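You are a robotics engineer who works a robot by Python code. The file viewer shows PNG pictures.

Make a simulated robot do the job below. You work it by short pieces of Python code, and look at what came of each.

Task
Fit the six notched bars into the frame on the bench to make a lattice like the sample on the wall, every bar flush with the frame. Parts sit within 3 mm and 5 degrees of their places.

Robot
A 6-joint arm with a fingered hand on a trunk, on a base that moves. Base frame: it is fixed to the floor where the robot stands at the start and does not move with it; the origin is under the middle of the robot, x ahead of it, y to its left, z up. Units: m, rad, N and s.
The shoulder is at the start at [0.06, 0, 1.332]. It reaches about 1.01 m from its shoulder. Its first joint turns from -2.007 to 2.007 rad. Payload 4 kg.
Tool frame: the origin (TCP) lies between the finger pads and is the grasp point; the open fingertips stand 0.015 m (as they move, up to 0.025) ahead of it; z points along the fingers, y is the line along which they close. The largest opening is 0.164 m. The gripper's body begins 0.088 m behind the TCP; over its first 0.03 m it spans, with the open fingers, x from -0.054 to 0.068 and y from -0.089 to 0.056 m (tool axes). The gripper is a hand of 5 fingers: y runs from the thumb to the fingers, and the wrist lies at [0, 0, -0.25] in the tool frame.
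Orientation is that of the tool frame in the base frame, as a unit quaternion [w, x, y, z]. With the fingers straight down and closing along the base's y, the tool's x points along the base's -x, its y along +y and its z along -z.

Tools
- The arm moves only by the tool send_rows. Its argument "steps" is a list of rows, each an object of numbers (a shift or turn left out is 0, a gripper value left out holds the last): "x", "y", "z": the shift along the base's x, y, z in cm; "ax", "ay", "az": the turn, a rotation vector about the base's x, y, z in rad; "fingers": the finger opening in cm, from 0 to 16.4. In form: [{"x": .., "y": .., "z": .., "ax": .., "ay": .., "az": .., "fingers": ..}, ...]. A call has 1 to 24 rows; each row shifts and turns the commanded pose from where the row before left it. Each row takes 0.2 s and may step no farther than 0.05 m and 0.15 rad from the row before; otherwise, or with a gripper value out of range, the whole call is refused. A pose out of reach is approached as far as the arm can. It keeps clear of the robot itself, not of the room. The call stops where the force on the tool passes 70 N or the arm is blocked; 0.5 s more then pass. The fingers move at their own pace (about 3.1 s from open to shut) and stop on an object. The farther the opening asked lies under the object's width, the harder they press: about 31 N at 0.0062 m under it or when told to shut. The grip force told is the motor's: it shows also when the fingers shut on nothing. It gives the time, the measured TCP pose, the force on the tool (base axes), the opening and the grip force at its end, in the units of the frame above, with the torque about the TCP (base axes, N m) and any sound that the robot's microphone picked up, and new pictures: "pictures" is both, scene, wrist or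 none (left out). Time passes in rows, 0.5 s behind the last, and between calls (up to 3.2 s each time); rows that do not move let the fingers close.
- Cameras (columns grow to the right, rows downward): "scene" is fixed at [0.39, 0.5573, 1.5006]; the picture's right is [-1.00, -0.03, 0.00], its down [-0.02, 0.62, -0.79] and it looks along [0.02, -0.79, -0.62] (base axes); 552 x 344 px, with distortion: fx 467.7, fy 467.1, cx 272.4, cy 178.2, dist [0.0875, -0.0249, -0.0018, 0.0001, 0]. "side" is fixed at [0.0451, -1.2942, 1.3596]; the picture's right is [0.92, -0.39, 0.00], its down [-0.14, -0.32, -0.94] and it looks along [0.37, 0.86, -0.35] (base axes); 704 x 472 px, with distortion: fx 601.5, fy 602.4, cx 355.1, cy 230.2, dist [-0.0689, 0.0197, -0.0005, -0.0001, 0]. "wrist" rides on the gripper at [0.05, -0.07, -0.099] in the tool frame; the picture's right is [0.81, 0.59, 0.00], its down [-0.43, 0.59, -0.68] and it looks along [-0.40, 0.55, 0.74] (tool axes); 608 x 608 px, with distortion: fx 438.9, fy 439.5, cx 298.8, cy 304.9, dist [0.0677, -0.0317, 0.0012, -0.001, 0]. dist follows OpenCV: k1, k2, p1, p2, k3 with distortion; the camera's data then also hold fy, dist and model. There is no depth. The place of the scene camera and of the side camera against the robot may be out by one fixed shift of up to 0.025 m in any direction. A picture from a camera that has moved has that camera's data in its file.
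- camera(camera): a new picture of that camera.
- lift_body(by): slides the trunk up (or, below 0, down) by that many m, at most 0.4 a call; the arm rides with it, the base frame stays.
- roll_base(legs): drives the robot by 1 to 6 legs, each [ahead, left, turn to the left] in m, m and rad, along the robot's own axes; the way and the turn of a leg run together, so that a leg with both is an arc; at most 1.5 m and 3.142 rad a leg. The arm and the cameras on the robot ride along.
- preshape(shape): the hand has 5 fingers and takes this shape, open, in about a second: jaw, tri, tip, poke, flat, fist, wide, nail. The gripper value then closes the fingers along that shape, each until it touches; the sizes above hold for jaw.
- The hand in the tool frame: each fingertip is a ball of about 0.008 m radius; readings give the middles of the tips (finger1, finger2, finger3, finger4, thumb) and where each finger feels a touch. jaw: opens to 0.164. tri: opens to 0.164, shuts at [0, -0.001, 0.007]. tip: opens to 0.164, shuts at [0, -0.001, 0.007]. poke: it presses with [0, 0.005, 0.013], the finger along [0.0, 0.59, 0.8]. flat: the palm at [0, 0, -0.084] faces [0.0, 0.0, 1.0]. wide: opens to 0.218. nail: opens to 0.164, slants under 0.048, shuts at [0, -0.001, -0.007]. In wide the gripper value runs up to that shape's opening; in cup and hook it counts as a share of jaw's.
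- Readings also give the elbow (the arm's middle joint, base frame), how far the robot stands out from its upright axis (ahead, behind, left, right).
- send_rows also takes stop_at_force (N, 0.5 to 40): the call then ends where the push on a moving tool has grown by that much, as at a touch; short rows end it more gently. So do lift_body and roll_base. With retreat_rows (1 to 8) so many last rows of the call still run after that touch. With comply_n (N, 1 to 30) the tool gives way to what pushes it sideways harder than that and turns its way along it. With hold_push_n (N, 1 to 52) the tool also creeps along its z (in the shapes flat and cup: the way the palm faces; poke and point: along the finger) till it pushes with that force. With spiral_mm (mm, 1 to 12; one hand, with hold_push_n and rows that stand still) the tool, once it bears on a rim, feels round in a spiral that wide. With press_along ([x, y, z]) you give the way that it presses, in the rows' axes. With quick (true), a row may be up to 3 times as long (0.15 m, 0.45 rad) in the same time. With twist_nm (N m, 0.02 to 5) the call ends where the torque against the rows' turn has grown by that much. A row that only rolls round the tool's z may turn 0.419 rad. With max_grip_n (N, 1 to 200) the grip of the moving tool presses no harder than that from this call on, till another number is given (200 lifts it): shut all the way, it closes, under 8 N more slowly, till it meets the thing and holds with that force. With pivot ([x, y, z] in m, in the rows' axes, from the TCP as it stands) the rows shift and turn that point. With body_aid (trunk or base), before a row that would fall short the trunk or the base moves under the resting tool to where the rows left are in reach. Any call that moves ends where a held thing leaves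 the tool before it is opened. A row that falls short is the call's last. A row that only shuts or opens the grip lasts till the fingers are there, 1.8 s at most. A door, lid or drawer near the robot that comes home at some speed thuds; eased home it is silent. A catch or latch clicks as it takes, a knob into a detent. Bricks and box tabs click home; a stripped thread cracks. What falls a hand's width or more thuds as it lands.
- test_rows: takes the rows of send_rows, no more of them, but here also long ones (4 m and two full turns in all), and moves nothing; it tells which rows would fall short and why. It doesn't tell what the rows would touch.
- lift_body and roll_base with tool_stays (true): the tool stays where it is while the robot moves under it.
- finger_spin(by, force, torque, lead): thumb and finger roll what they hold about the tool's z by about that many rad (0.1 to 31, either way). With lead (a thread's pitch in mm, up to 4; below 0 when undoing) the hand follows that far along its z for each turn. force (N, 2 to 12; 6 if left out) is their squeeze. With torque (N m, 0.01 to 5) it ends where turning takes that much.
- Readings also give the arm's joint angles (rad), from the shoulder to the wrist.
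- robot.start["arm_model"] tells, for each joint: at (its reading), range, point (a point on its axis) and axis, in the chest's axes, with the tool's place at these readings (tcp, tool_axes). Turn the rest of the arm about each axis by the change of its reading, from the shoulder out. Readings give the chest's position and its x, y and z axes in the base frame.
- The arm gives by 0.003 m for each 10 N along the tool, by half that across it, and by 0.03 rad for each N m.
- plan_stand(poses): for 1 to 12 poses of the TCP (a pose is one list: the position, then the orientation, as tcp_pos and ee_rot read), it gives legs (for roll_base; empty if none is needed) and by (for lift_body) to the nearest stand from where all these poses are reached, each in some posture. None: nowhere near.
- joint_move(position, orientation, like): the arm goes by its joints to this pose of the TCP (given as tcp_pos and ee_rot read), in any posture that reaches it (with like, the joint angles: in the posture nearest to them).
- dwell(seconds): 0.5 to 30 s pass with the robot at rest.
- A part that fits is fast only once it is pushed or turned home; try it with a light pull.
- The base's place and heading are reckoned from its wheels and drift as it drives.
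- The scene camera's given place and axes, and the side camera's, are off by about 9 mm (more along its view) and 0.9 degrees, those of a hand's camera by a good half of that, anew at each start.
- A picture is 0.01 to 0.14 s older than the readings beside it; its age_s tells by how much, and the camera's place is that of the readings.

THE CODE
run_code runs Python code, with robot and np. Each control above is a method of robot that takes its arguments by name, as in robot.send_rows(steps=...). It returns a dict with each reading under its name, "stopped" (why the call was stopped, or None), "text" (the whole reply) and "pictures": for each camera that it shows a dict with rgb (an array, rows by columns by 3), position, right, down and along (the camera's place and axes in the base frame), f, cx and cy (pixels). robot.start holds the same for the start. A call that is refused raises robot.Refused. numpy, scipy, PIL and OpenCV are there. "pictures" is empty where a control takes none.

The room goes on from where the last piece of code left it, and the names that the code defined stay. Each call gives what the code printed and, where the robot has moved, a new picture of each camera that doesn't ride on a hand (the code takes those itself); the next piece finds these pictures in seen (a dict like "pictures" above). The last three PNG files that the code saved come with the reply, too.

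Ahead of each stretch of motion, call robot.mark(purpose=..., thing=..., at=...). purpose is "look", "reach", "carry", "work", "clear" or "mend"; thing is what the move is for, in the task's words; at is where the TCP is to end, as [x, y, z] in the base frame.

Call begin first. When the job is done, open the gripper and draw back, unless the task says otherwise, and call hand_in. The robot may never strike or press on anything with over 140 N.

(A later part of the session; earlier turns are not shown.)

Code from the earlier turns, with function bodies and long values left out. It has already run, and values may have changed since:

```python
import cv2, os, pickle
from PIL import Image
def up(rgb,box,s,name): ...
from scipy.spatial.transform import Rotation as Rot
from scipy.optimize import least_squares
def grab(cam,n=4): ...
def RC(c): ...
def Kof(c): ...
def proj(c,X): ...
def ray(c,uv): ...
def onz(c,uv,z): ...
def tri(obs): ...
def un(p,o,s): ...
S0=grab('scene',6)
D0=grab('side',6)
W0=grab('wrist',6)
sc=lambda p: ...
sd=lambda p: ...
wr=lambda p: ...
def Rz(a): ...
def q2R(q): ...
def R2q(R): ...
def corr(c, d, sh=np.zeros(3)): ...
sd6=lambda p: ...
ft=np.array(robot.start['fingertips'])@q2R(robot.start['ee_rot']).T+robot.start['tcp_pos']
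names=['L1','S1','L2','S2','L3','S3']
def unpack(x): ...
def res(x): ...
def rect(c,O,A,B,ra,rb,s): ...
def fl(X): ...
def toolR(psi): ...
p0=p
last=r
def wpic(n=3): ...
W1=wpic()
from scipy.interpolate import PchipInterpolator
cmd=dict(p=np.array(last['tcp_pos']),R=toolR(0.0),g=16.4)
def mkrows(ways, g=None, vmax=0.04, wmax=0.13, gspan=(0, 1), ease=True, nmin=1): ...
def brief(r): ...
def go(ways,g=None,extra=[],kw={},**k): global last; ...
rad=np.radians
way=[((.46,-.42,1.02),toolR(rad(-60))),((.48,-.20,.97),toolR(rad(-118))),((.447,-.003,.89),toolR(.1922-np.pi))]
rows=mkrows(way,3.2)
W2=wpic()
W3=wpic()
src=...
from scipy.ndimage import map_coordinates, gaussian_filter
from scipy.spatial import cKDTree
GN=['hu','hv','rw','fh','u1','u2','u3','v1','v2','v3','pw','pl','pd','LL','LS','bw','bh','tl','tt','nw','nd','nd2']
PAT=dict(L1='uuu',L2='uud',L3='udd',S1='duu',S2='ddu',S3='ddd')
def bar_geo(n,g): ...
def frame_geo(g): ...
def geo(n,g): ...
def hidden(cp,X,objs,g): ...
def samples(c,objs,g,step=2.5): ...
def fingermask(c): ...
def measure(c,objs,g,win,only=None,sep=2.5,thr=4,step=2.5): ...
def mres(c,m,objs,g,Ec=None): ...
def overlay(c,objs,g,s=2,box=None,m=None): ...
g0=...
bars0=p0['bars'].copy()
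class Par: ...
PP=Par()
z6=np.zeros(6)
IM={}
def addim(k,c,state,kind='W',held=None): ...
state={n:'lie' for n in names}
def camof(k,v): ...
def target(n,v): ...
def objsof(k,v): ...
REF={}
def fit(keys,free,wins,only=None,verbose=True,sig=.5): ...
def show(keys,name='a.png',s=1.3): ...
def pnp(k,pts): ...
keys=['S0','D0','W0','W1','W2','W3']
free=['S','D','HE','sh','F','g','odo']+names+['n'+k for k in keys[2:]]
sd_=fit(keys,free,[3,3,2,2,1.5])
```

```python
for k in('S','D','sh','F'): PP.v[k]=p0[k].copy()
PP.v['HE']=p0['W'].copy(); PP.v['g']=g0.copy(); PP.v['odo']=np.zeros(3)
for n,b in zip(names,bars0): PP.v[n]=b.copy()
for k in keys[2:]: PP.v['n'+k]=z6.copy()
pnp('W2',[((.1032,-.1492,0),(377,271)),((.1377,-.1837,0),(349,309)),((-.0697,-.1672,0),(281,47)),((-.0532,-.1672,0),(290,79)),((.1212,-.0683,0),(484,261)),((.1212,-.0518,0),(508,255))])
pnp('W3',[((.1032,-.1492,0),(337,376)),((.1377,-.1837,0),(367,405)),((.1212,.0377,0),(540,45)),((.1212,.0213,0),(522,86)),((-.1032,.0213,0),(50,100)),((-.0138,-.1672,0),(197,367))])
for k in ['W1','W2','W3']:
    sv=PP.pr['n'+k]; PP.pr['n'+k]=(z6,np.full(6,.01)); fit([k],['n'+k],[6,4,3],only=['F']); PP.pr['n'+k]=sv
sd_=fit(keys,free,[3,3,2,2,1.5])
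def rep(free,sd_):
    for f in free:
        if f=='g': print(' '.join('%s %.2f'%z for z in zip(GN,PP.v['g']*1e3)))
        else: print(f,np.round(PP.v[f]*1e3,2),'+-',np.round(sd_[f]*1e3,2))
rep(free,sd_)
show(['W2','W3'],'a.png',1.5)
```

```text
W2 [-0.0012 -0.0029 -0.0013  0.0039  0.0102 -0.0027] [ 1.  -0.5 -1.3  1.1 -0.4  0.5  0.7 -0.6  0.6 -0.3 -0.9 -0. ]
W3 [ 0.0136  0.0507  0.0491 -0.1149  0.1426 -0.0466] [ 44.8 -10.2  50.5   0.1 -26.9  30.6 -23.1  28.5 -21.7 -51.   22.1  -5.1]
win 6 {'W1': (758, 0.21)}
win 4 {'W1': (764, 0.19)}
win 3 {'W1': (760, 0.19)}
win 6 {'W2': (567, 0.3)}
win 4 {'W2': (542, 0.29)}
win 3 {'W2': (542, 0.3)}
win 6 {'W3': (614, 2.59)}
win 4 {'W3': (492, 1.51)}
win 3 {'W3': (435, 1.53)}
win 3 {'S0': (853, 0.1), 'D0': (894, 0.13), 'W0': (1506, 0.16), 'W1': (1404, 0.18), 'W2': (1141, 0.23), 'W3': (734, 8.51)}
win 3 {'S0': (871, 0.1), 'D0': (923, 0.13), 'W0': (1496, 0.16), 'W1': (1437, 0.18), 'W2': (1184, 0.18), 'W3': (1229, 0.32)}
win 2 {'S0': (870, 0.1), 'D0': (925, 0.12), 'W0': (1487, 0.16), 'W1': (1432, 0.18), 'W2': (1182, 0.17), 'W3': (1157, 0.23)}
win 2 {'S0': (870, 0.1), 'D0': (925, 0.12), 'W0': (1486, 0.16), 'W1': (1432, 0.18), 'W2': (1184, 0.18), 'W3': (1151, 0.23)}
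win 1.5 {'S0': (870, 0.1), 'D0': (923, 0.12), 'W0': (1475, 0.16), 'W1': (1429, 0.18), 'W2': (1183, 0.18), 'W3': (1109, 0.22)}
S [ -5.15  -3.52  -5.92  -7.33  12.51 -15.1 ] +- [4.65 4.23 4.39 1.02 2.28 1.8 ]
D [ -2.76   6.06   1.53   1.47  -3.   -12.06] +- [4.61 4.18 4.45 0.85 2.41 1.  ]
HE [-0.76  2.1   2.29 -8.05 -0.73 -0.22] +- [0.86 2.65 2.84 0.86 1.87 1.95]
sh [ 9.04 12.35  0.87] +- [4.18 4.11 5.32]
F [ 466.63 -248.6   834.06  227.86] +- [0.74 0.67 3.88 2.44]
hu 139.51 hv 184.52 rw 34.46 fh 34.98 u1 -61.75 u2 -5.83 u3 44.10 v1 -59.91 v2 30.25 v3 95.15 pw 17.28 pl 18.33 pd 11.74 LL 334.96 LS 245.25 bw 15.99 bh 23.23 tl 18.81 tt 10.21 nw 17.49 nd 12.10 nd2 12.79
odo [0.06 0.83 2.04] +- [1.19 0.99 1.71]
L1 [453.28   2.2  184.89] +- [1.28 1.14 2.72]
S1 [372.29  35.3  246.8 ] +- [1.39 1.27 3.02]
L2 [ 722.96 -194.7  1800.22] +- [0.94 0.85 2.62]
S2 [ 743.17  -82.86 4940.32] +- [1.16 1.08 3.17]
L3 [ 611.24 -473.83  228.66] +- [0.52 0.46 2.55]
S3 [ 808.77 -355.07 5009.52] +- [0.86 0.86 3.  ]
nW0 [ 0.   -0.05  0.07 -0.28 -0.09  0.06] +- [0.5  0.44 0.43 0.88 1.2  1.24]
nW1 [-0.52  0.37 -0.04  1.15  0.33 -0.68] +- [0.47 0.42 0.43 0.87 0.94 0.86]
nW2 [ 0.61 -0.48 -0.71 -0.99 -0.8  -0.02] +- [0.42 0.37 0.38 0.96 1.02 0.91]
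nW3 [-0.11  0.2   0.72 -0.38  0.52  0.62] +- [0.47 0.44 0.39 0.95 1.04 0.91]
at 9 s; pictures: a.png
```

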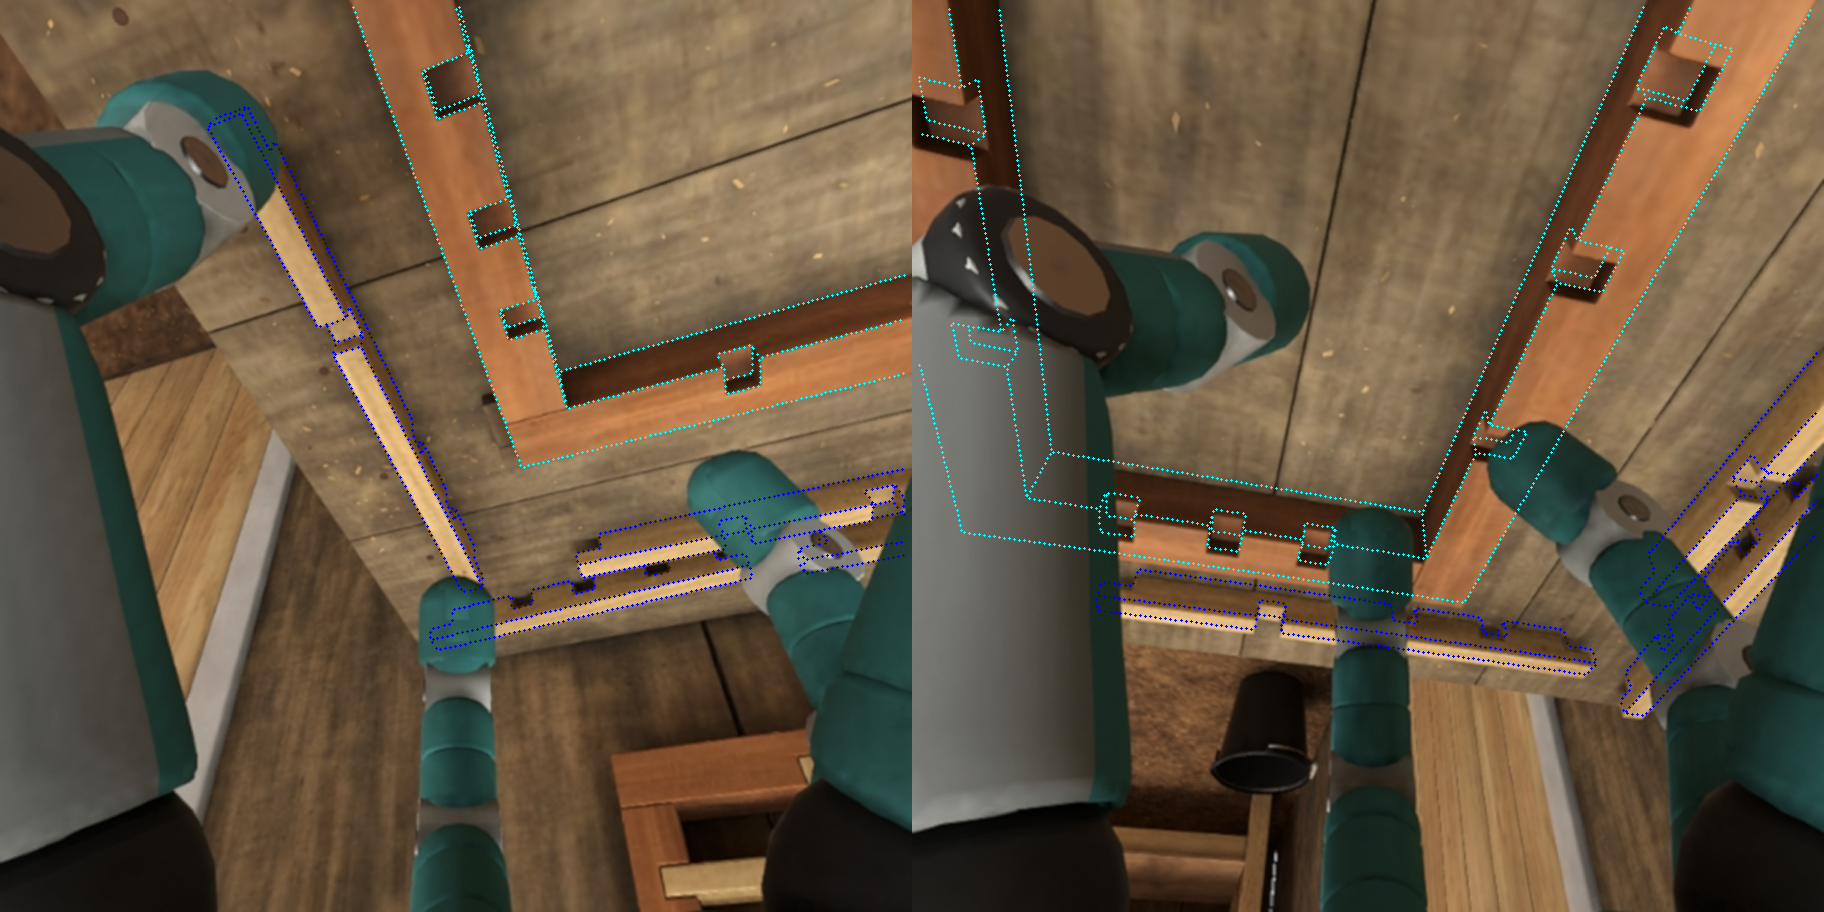

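```python
PP.v['nW3']=z6.copy()
pnp('W3',[((.105,-.150,0),(337,376)),((.1395,-.1845,0),(367,405)),((.1233,.1038,0),(540,45)),((.1233,.0865,0),(522,86)),((-.105,.0865,0),(50,100)),((-.0145,-.1684,0),(197,367))])
for k in ['W3']:
    sv=PP.pr['n'+k]; PP.pr['n'+k]=(z6,np.full(6,.01)); fit([k],['n'+k],[6,4,3],only=['F']); PP.pr['n'+k]=sv
print(PP.v['nW3'])
sd_=fit(keys,free,[3,3,2,2,1.5])
rep(free,sd_)
show(['W2','W3'],'a.png',1.5)
```

```text
W3 [-0.0507 -0.0638 -0.0185  0.1294 -0.1171 -0.2041] [ 24.  -13.3  16.5 -25.5  -9.4  28.3  -9.6  21.7 -15.9 -31.7  33.2  20.4]
win 6 {'W3': (663, 3.21)}
win 4 {'W3': (479, 2.46)}
win 3 {'W3': (445, 1.58)}
[-0.0044 -0.0424 -0.023   0.0684  0.0221 -0.1335]
win 3 {'S0': (871, 0.11), 'D0': (925, 0.13), 'W0': (1489, 0.16), 'W1': (1443, 0.19), 'W2': (1187, 0.17), 'W3': (790, 7.85)}
win 3 {'S0': (872, 0.11), 'D0': (923, 0.13), 'W0': (1492, 0.17), 'W1': (1447, 0.19), 'W2': (1178, 0.16), 'W3': (1171, 0.31)}
win 2 {'S0': (869, 0.11), 'D0': (924, 0.12), 'W0': (1483, 0.17), 'W1': (1433, 0.19), 'W2': (1182, 0.16), 'W3': (1134, 0.28)}
win 2 {'S0': (871, 0.11), 'D0': (924, 0.12), 'W0': (1484, 0.17), 'W1': (1434, 0.19), 'W2': (1179, 0.16), 'W3': (1135, 0.28)}
win 1.5 {'S0': (870, 0.11), 'D0': (923, 0.12), 'W0': (1476, 0.16), 'W1': (1424, 0.19), 'W2': (1176, 0.16), 'W3': (1094, 0.27)}
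S [  3.06  -8.78   5.67  -9.12  16.67 -12.6 ] +- [4.63 4.22 4.38 1.03 2.28 1.78]
D [  0.48  -0.18  12.4    1.85   2.89 -10.9 ] +- [4.59 4.17 4.44 0.85 2.4  0.99]
HE [ -7.82   0.02  -0.79 -10.22  -5.19   3.68] +- [0.86 2.65 2.84 0.85 1.85 1.94]
sh [ 9.13  2.29 -3.1 ] +- [4.17 4.1  5.32]
F [ 462.4  -259.89  838.73  233.02] +- [0.72 0.66 3.88 2.42]
hu 137.47 hv 182.15 rw 34.02 fh 34.51 u1 -60.90 u2 -5.73 u3 43.52 v1 -59.20 v2 29.76 v3 93.92 pw 17.02 pl 18.08 pd 11.36 LL 330.23 LS 242.33 bw 15.73 bh 22.95 tl 18.67 tt 10.09 nw 17.19 nd 11.94 nd2 12.63
odo [-2.19 -1.61  1.51] +- [1.19 0.99 1.71]
L1 [447.72 -12.53 188.74] +- [1.24 1.11 2.71]
S1 [367.8   19.81 250.86] +- [1.34 1.24 3.  ]
L2 [ 714.48 -205.98 1805.68] +- [0.91 0.84 2.62]
S2 [ 733.71  -95.41 4944.92] +- [1.13 1.05 3.15]
L3 [ 606.44 -481.52  233.82] +- [0.52 0.46 2.52]
S3 [ 800.19 -363.44 5013.71] +- [0.85 0.84 3.02]
nW0 [ 0.01 -0.43  0.43  0.46 -0.73 -0.36] +- [0.5  0.44 0.43 0.88 1.2  1.24]
nW1 [ 0.84 -0.34 -0.18  1.61 -0.96 -0.89] +- [0.47 0.42 0.43 0.86 0.95 0.86]
nW2 [-1.01  1.37  0.67  1.28  3.16  1.35] +- [0.42 0.38 0.38 0.96 1.02 0.91]
nW3 [ 0.04 -0.61 -0.93 -3.99 -1.8   0.13] +- [0.47 0.44 0.39 0.92 1.04 0.91]
at 9 s; pictures: a.png
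```

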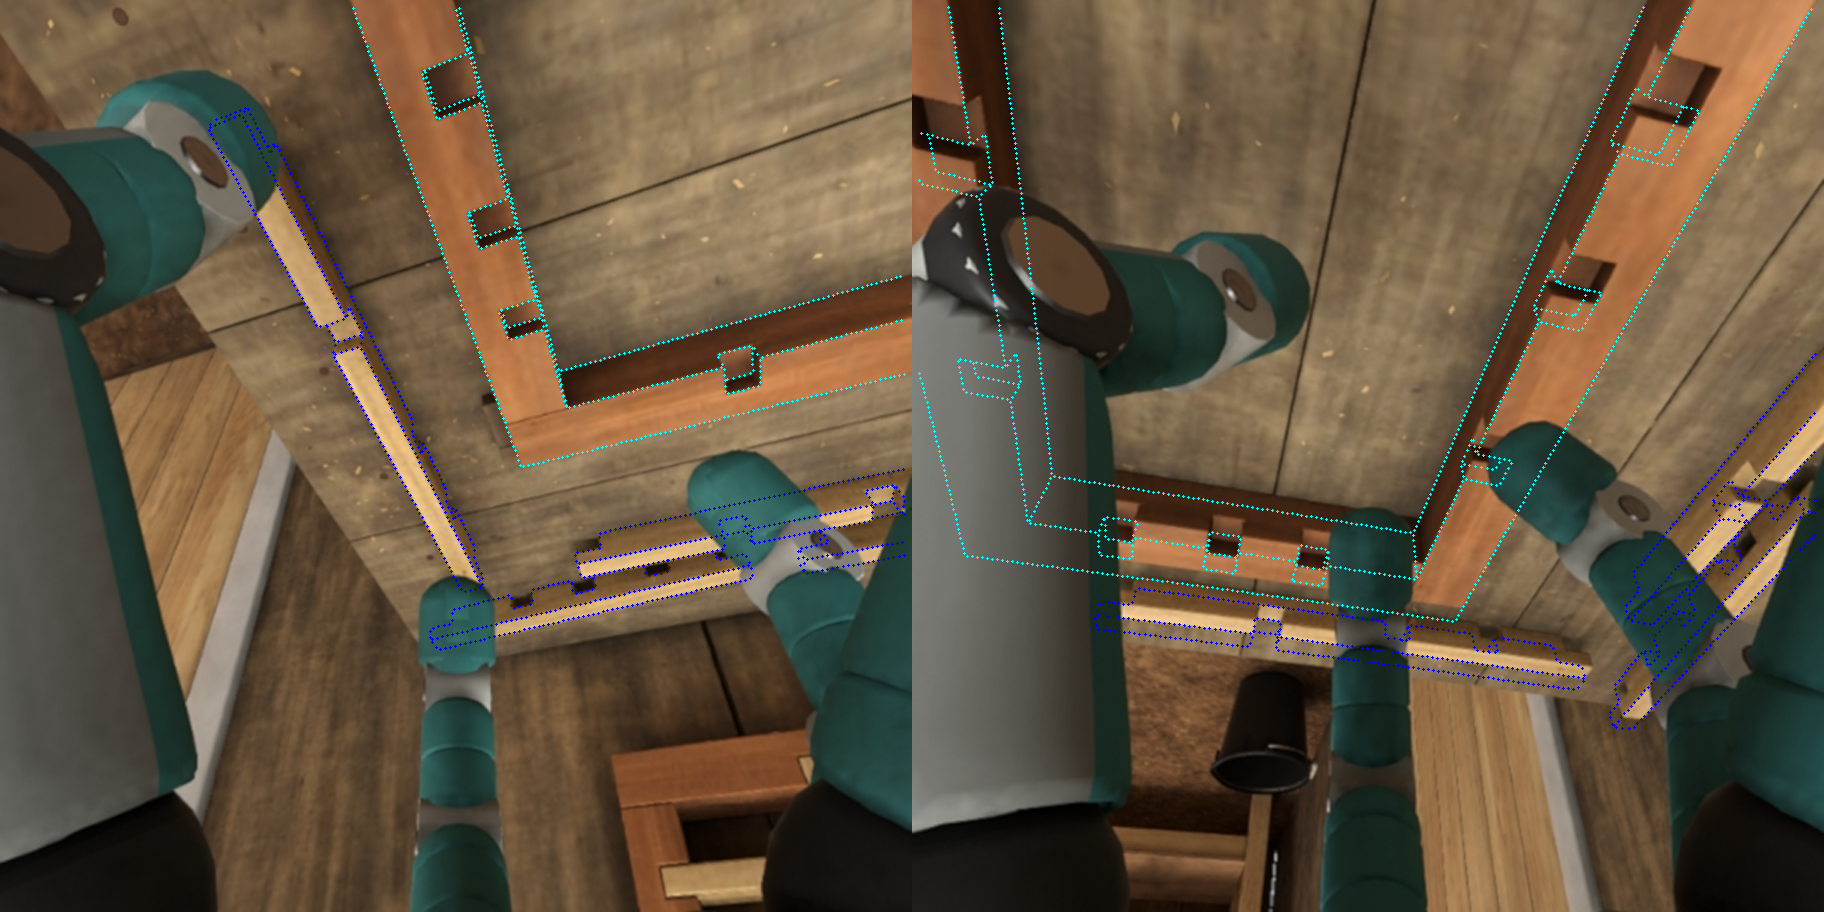

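```python
PP.v['nW3']=z6.copy()
pts=[((.105,-.150,0),(337,376)),((.1395,-.1845,0),(367,405)),((.1233,.1038,0),(540,45)),((.1233,.0865,0),(522,86)),((-.105,.0865,0),(50,100)),((-.0145,-.1684,0),(197,367))]
X=np.array([q[0] for q in pts])@Rz(PP.v['F'][3]).T+PP.v['F'][:3]
print(proj(camof('W3',PP.v),X))
print((onz(camof('W3',PP.v),[q[1] for q in pts],PP.v['F'][2])-PP.v['F'][:3])@Rz(PP.v['F'][3]))
```

```text
[[338.1222 385.048 ]
 [363.6671 413.5043]
 [532.4068  66.2612]
 [511.5766 104.542 ]
 [ 14.6569 -30.7562]
 [194.1453 378.1061]]
[[ 0.1006 -0.1386  0.    ]
 [ 0.1382 -0.1714  0.    ]
 [ 0.1216  0.1122  0.    ]
 [ 0.1235  0.0952  0.    ]
 [-0.0985  0.0359  0.    ]
 [-0.0134 -0.1535  0.    ]]
at 9 s; pictures: none, as the robot has not moved
```

```python
pts[4]=((-.105,.0215,0),(50,100))
pnp('W3',pts)
for k in ['W3']:
    sv=PP.pr['n'+k]; PP.pr['n'+k]=(z6,np.full(6,.01)); fit([k],['n'+k],[6,4,3],only=['F']); PP.pr['n'+k]=sv
print(PP.v['nW3'])
sd_=fit(keys,free,[3,3,2,2,1.5])
rep(free,sd_)
show(['W2','W3'],'a.png',1.5)
```

```text
W3 [-0.0041  0.0149  0.0011 -0.0157 -0.004   0.0129] [ 3.6 -0.7 -1.5  0.4  1.6  1.  -1.8 -0.8 -0.6  0.5 -0.9 -0.9]
win 6 {'W3': (896, 0.52)}
win 4 {'W3': (879, 0.45)}
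win 3 {'W3': (871, 0.44)}
[-0.0059  0.0172  0.0042 -0.028  -0.0092  0.0093]
win 3 {'S0': (872, 0.1), 'D0': (924, 0.13), 'W0': (1488, 0.16), 'W1': (1443, 0.18), 'W2': (1185, 0.17), 'W3': (1396, 0.27)}
win 3 {'S0': (870, 0.1), 'D0': (924, 0.12), 'W0': (1494, 0.16), 'W1': (1444, 0.18), 'W2': (1183, 0.17), 'W3': (1520, 0.16)}
win 2 {'S0': (871, 0.1), 'D0': (925, 0.12), 'W0': (1493, 0.16), 'W1': (1431, 0.18), 'W2': (1186, 0.18), 'W3': (1515, 0.16)}
win 2 {'S0': (873, 0.1), 'D0': (923, 0.12), 'W0': (1492, 0.16), 'W1': (1432, 0.18), 'W2': (1182, 0.18), 'W3': (1516, 0.16)}
win 1.5 {'S0': (872, 0.1), 'D0': (924, 0.12), 'W0': (1481, 0.16), 'W1': (1424, 0.18), 'W2': (1181, 0.17), 'W3': (1511, 0.16)}
S [ -2.53  -5.22  -2.91  -7.15  14.27 -13.65] +- [4.64 4.22 4.38 0.99 2.27 1.78]
D [ -1.58   4.48   4.58   1.8   -1.28 -11.25] +- [4.6  4.17 4.44 0.83 2.4  0.98]
HE [-2.85  1.28  1.28 -8.01 -1.91  1.4 ] +- [0.85 2.65 2.84 0.83 1.84 1.93]
sh [8.72 9.09 0.42] +- [4.18 4.1  5.32]
F [ 465.39 -252.07  835.43  230.02] +- [0.72 0.66 3.87 2.42]
hu 139.00 hv 183.81 rw 34.36 fh 34.86 u1 -61.58 u2 -5.84 u3 43.99 v1 -59.61 v2 29.97 v3 94.68 pw 17.23 pl 18.28 pd 11.80 LL 333.72 LS 244.41 bw 15.92 bh 23.12 tl 18.35 tt 10.10 nw 17.43 nd 12.08 nd2 12.74
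odo [-0.74  0.    2.07] +- [1.19 0.99 1.71]
L1 [451.57  -2.28 187.14] +- [1.26 1.12 2.7 ]
S1 [370.73  30.48 249.22] +- [1.36 1.24 3.  ]
L2 [ 720.6  -197.67 1802.57] +- [0.91 0.82 2.59]
S2 [ 740.56  -86.41 4942.2 ] +- [1.13 1.07 3.14]
L3 [ 609.88 -476.17  230.26] +- [0.5  0.45 2.51]
S3 [ 806.59 -356.9  5012.28] +- [0.83 0.8  2.84]
nW0 [ 0.01 -0.24  0.26 -0.38 -0.18  0.05] +- [0.5  0.44 0.43 0.87 1.19 1.23]
nW1 [-0.08  0.17 -0.1   0.87  0.07 -0.58] +- [0.47 0.42 0.43 0.85 0.92 0.85]
nW2 [ 0.08  0.12 -0.32 -0.23  0.03  0.37] +- [0.42 0.37 0.38 0.95 1.   0.9 ]
nW3 [-0.04 -0.03  0.17 -0.75 -0.04  0.24] +- [0.47 0.43 0.39 0.89 1.   0.86]
at 9 s; pictures: a.png
```

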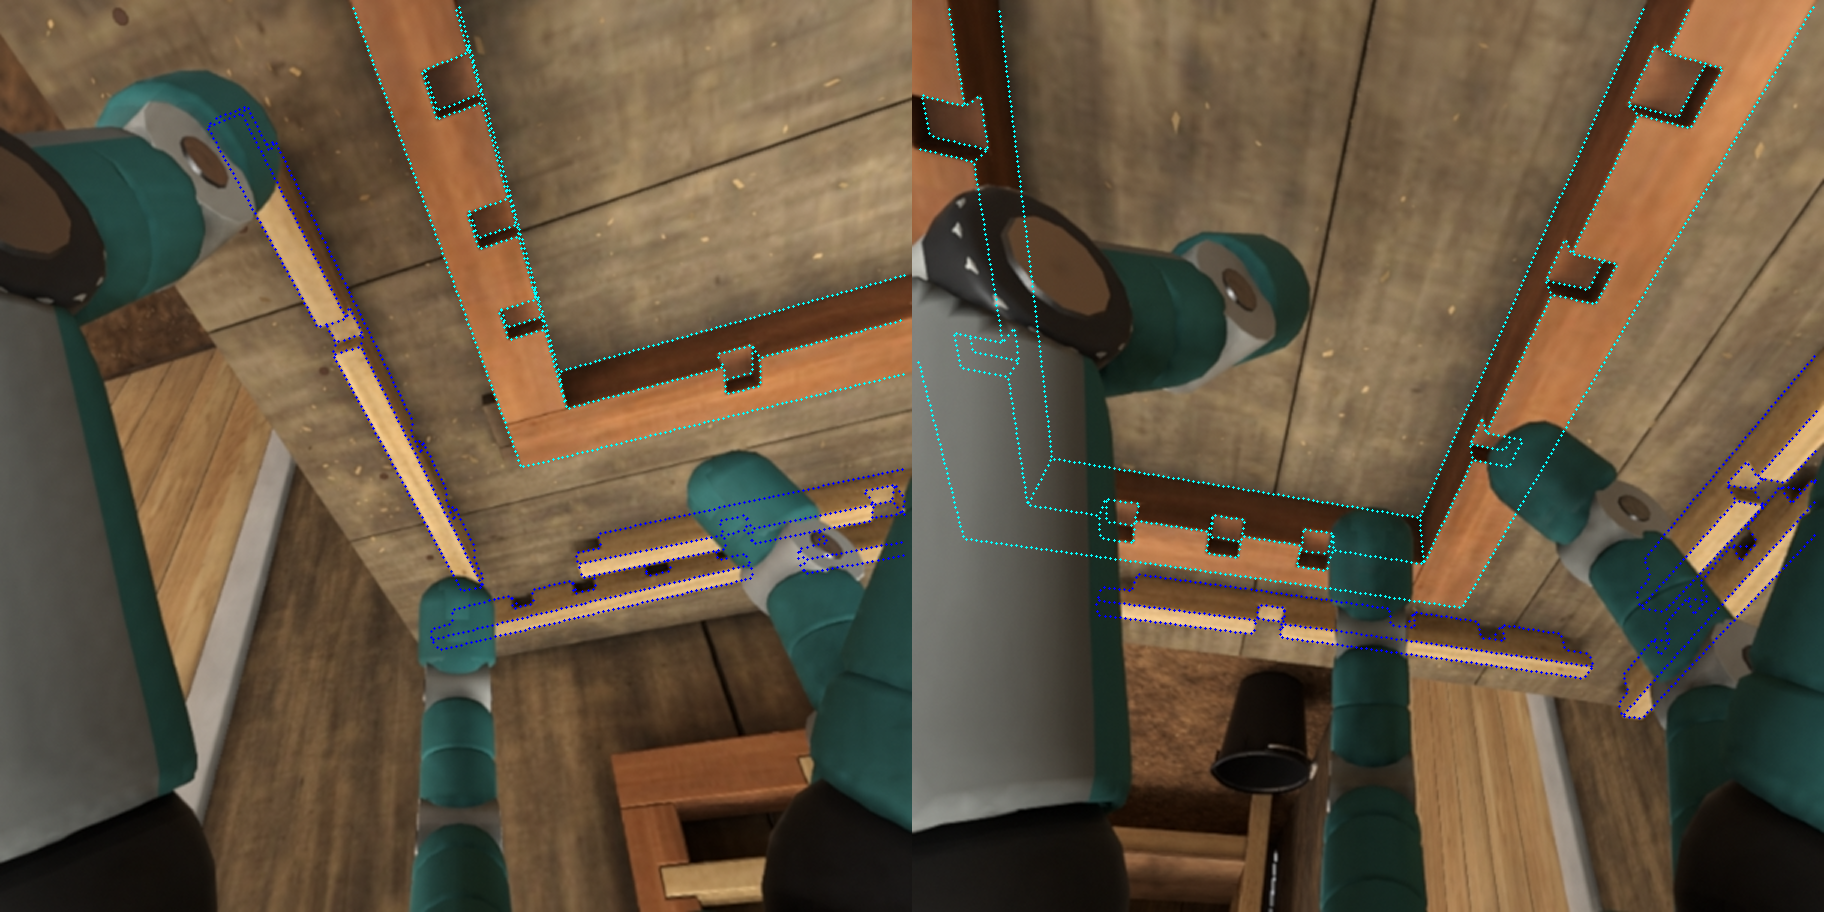

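```python
S3_=grab('scene',4); D3_=grab('side',4)
def tipview(c,tips,half,s,r=.008):
    ims=[]
    for X in tips:
        uv=proj(c,X)[0]; dist=np.linalg.norm(X-c['position']); 
        M=np.array([[s,0,half*s-uv[0]*s],[0,s,half*s-uv[1]*s]],float)
        im=cv2.warpAffine(c['rgb'],M,(2*half*s,2*half*s),flags=cv2.INTER_CUBIC)
        d=(X-c['position'])/dist; e1=np.cross(d,[0,0,1.]); e1/=np.linalg.norm(e1); e2=np.cross(d,e1)
        a=np.linspace(0,2*np.pi,40); Q=proj(c,X+r*(np.cos(a)[:,None]*e1+np.sin(a)[:,None]*e2))
        for q in np.vstack([Q,uv]): q=(q-uv)*s+half*s; cv2.circle(im,(int(round(q[0])),int(round(q[1]))),1,(255,255,0),-1)
        ims.append(im)
    return np.hstack(ims)
v=PP.v
tips3=W3['tips']@W3['R'].T+W3['tcp']; tips0=ft@Rz(v['odo'][2]).T+np.r_[v['odo'][:2],0]
rows=[tipview(corr(D0,v['D'],v['sh']),tips0,14,10),tipview(corr(S0,v['S'],v['sh']),tips0,14,10),tipview(corr(D3_,v['D'],v['sh']),tips3,14,10),tipview(corr(S3_,v['S'],v['sh']),tips3,14,10)]
Image.fromarray(np.vstack(rows)).save('a.png')
rows=[tipview(camof('W3',v),tips3[[1,2,4]],70,3),tipview(camof('W2',v),(W2['tips']@W2['R'].T+W2['tcp'])[[1,2,4]],70,3)]
Image.fromarray(np.vstack(rows)).save('b.png')
```

```text
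at 9 s; pictures: a.png, b.png
```

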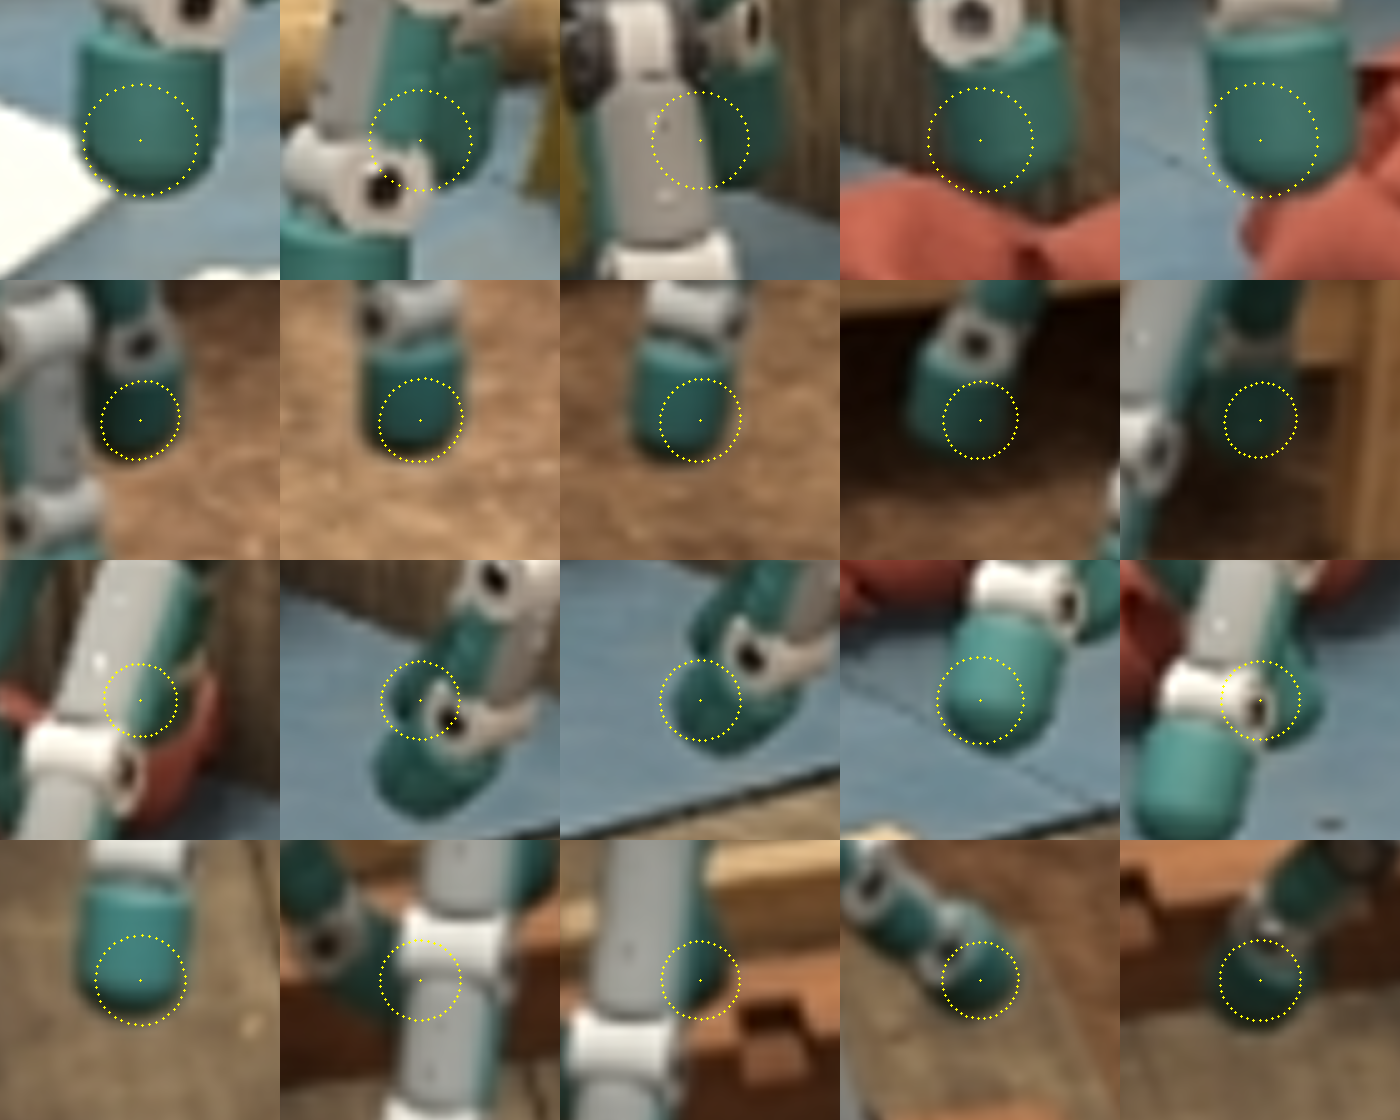

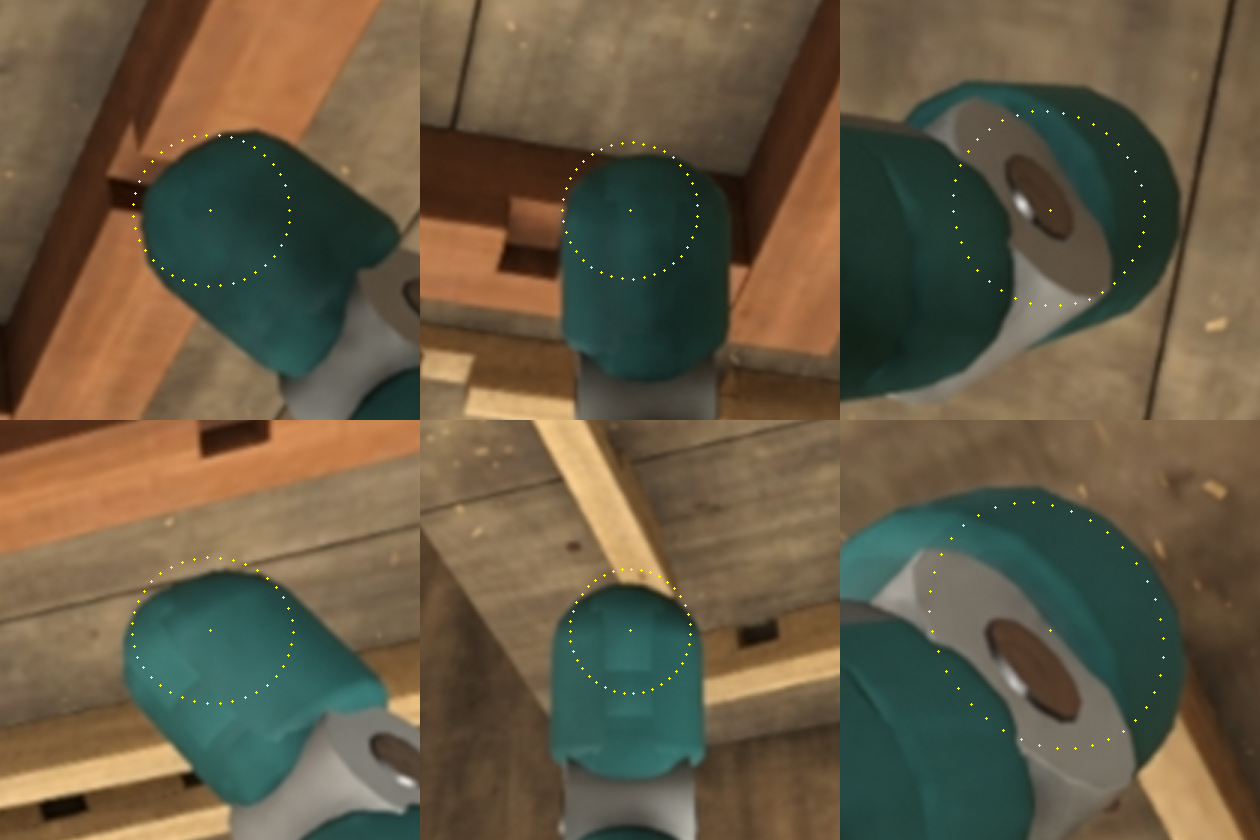

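```python
def sync():
    cmd['p']=np.array(last['tcp_pos']); cmd['R']=q2R(last['ee_rot'])
def toolpose(c):
    # tool pose from the picture's camera data (finer than the rounded quaternion)
    Rc=RC(c); U,_,Vt=np.linalg.svd(Rc); Rc=U@Vt
    R=Rc.T@RCT; return R,c['position']-R@PCT
ws=[W1,W2,W3]
RCT=Rot.from_matrix([RC(w)@w['R'] for w in ws]).mean().as_matrix(); PCT=np.mean([(w['position']-w['tcp'])@w['R'] for w in ws],0)
print(RCT,PCT,[(w['position']-w['tcp'])@w['R'] for w in ws])
def lying(n):
    v=PP.v; return Rz(v[n][2]),np.r_[v[n][:2],v['F'][2]-v['g'][3]+v['g'][16]]
Rb,tb=lying('L1'); Rg=toolR(PP.v['L1'][2]-np.pi)
pg=tb+Rb@np.array([-.003,0,0])+Rg@np.array([0,.0016,0])
print(pg)
cmd['p']=np.array(last['tcp_pos'])
robot.mark(purpose='reach',thing='long bar with three upward notches',at=[float(x) for x in pg])
go([(pg+[0.004,-0.05,.085],toolR(PP.v['L1'][2]-np.pi+.16)),(pg+[0,0,.04],Rg)],g=3.4)
W4=wpic(); addim('W4',W4,state); keys.append('W4'); free.append('nW4')
print(last['fingertips'])
show(['W4'],'a.png',1.8)
```

```text
[[ 0.8093  0.5874  0.0007]
 [-0.4319  0.5958 -0.6771]
 [-0.3981  0.5477  0.7359]] [ 0.0502 -0.0695 -0.0977] [array([ 0.0499, -0.0717, -0.0983]), array([ 0.0496, -0.0684, -0.0974]), array([ 0.0512, -0.0685, -0.0974])]
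[ 0.4489 -0.0044  0.8237]
t 10.8 stop None tcp [0.4476, -0.0039, 0.8628] err mm [-1.3  0.5 -0.9] rot err [-0.004  0.004 -0.001] F [-0.6, -0.3, 0.1] T [0.02, -0.01, 0.0] gap 0.0347 grip 0.1 q [-0.583, 0.932, 0.0, 2.094, 0.0, 0.119, 1.969] chest z 1.3324
    {"joints allow a turn about the tool's z of": [1.047, -5.061]}
[[0.1099, -0.0357, -0.009], [0.0128, 0.0172, 0.006], [-0.0124, 0.0178, 0.0046], [-0.1114, -0.0352, -0.0092], [-0.0003, -0.0212, 0.0053]]
at 11 s; pictures: scene, side, a.png
```

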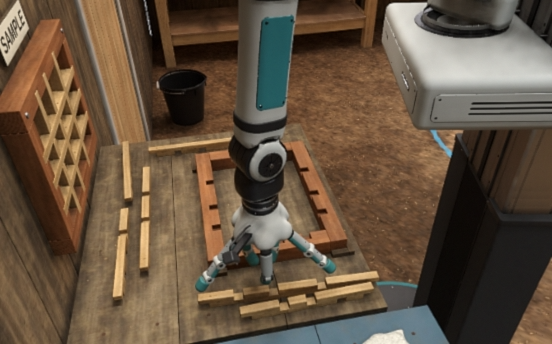

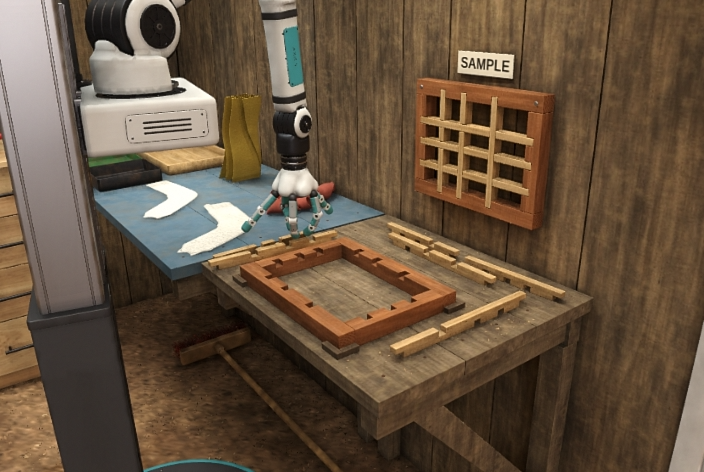

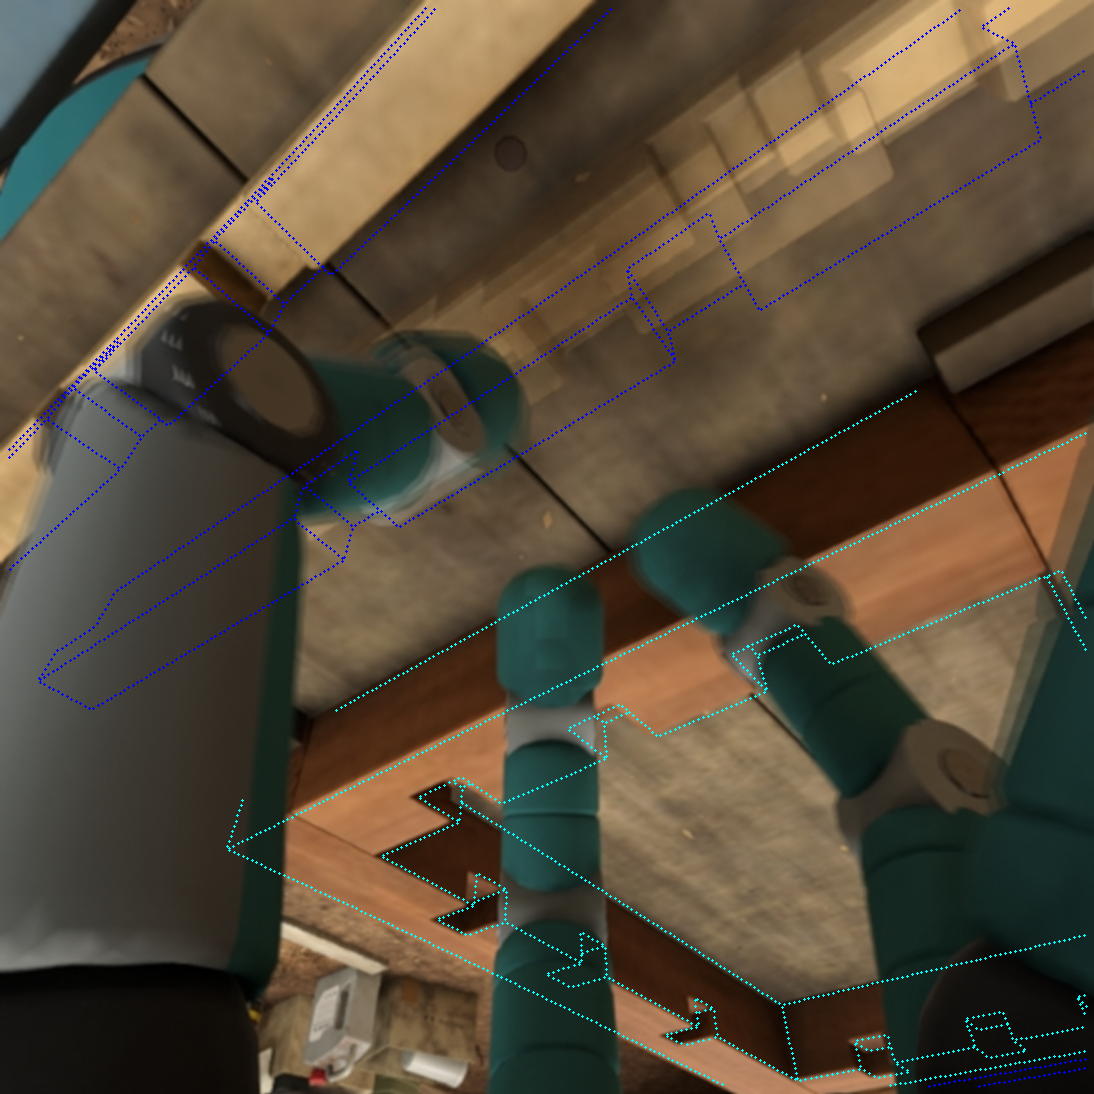

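```python
print(last['text'])
r=robot.camera(camera='wrist'); print(r['text'])
W4=wpic(); S4=grab('scene',3); D4=grab('side',3)
Image.fromarray(cv2.resize(W4['rgb'],None,fx=1.7,fy=1.7,interpolation=cv2.INTER_CUBIC)).save('a.png')
up(S4['rgb'],(150,200,410,340),5,'b.png'); up(D4['rgb'],(190,170,400,290),6,'c.png')
```

```text
t: 10.8
tcp_pos: [0.4476, -0.0039, 0.8628]
ee_rot: [0.002, 0.996, 0.093, -0.002]
wrist_force: [-0.6, -0.3, 0.1]
wrist_torque: [0.02, -0.01, 0.0]
finger_gap: 0.0347
grasp_force: 0.1
shape: tri
fingertips: [[0.1099, -0.0357, -0.009], [0.0128, 0.0172, 0.006], [-0.0124, 0.0178, 0.0046], [-0.1114, -0.0352, -0.0092], [-0.0003, -0.0212, 0.0053]]
joint angles: [-0.583, 0.932, 0.0, 2.094, 0.0, 0.119, 1.969]
elbow: [0.3781, -0.0512, 1.5134]
joints allow a turn about the tool's z of: [1.047, -5.061]
trunk travel left (down, up): [-0.86, 0.13]
robot x, y, heading: [0.061, -0.223, 0.002]
stands out: [0.503, 0.333, 0.322, 0.313]
chest position: [0.0627, -0.2187, 1.3324]
chest axes: [[1.0, 0.0013, -0.0013], [-0.0013, 1.0, -0.0019], [0.0013, 0.0019, 1.0]]
taken
at 11 s; pictures: a.png, b.png, c.png
```

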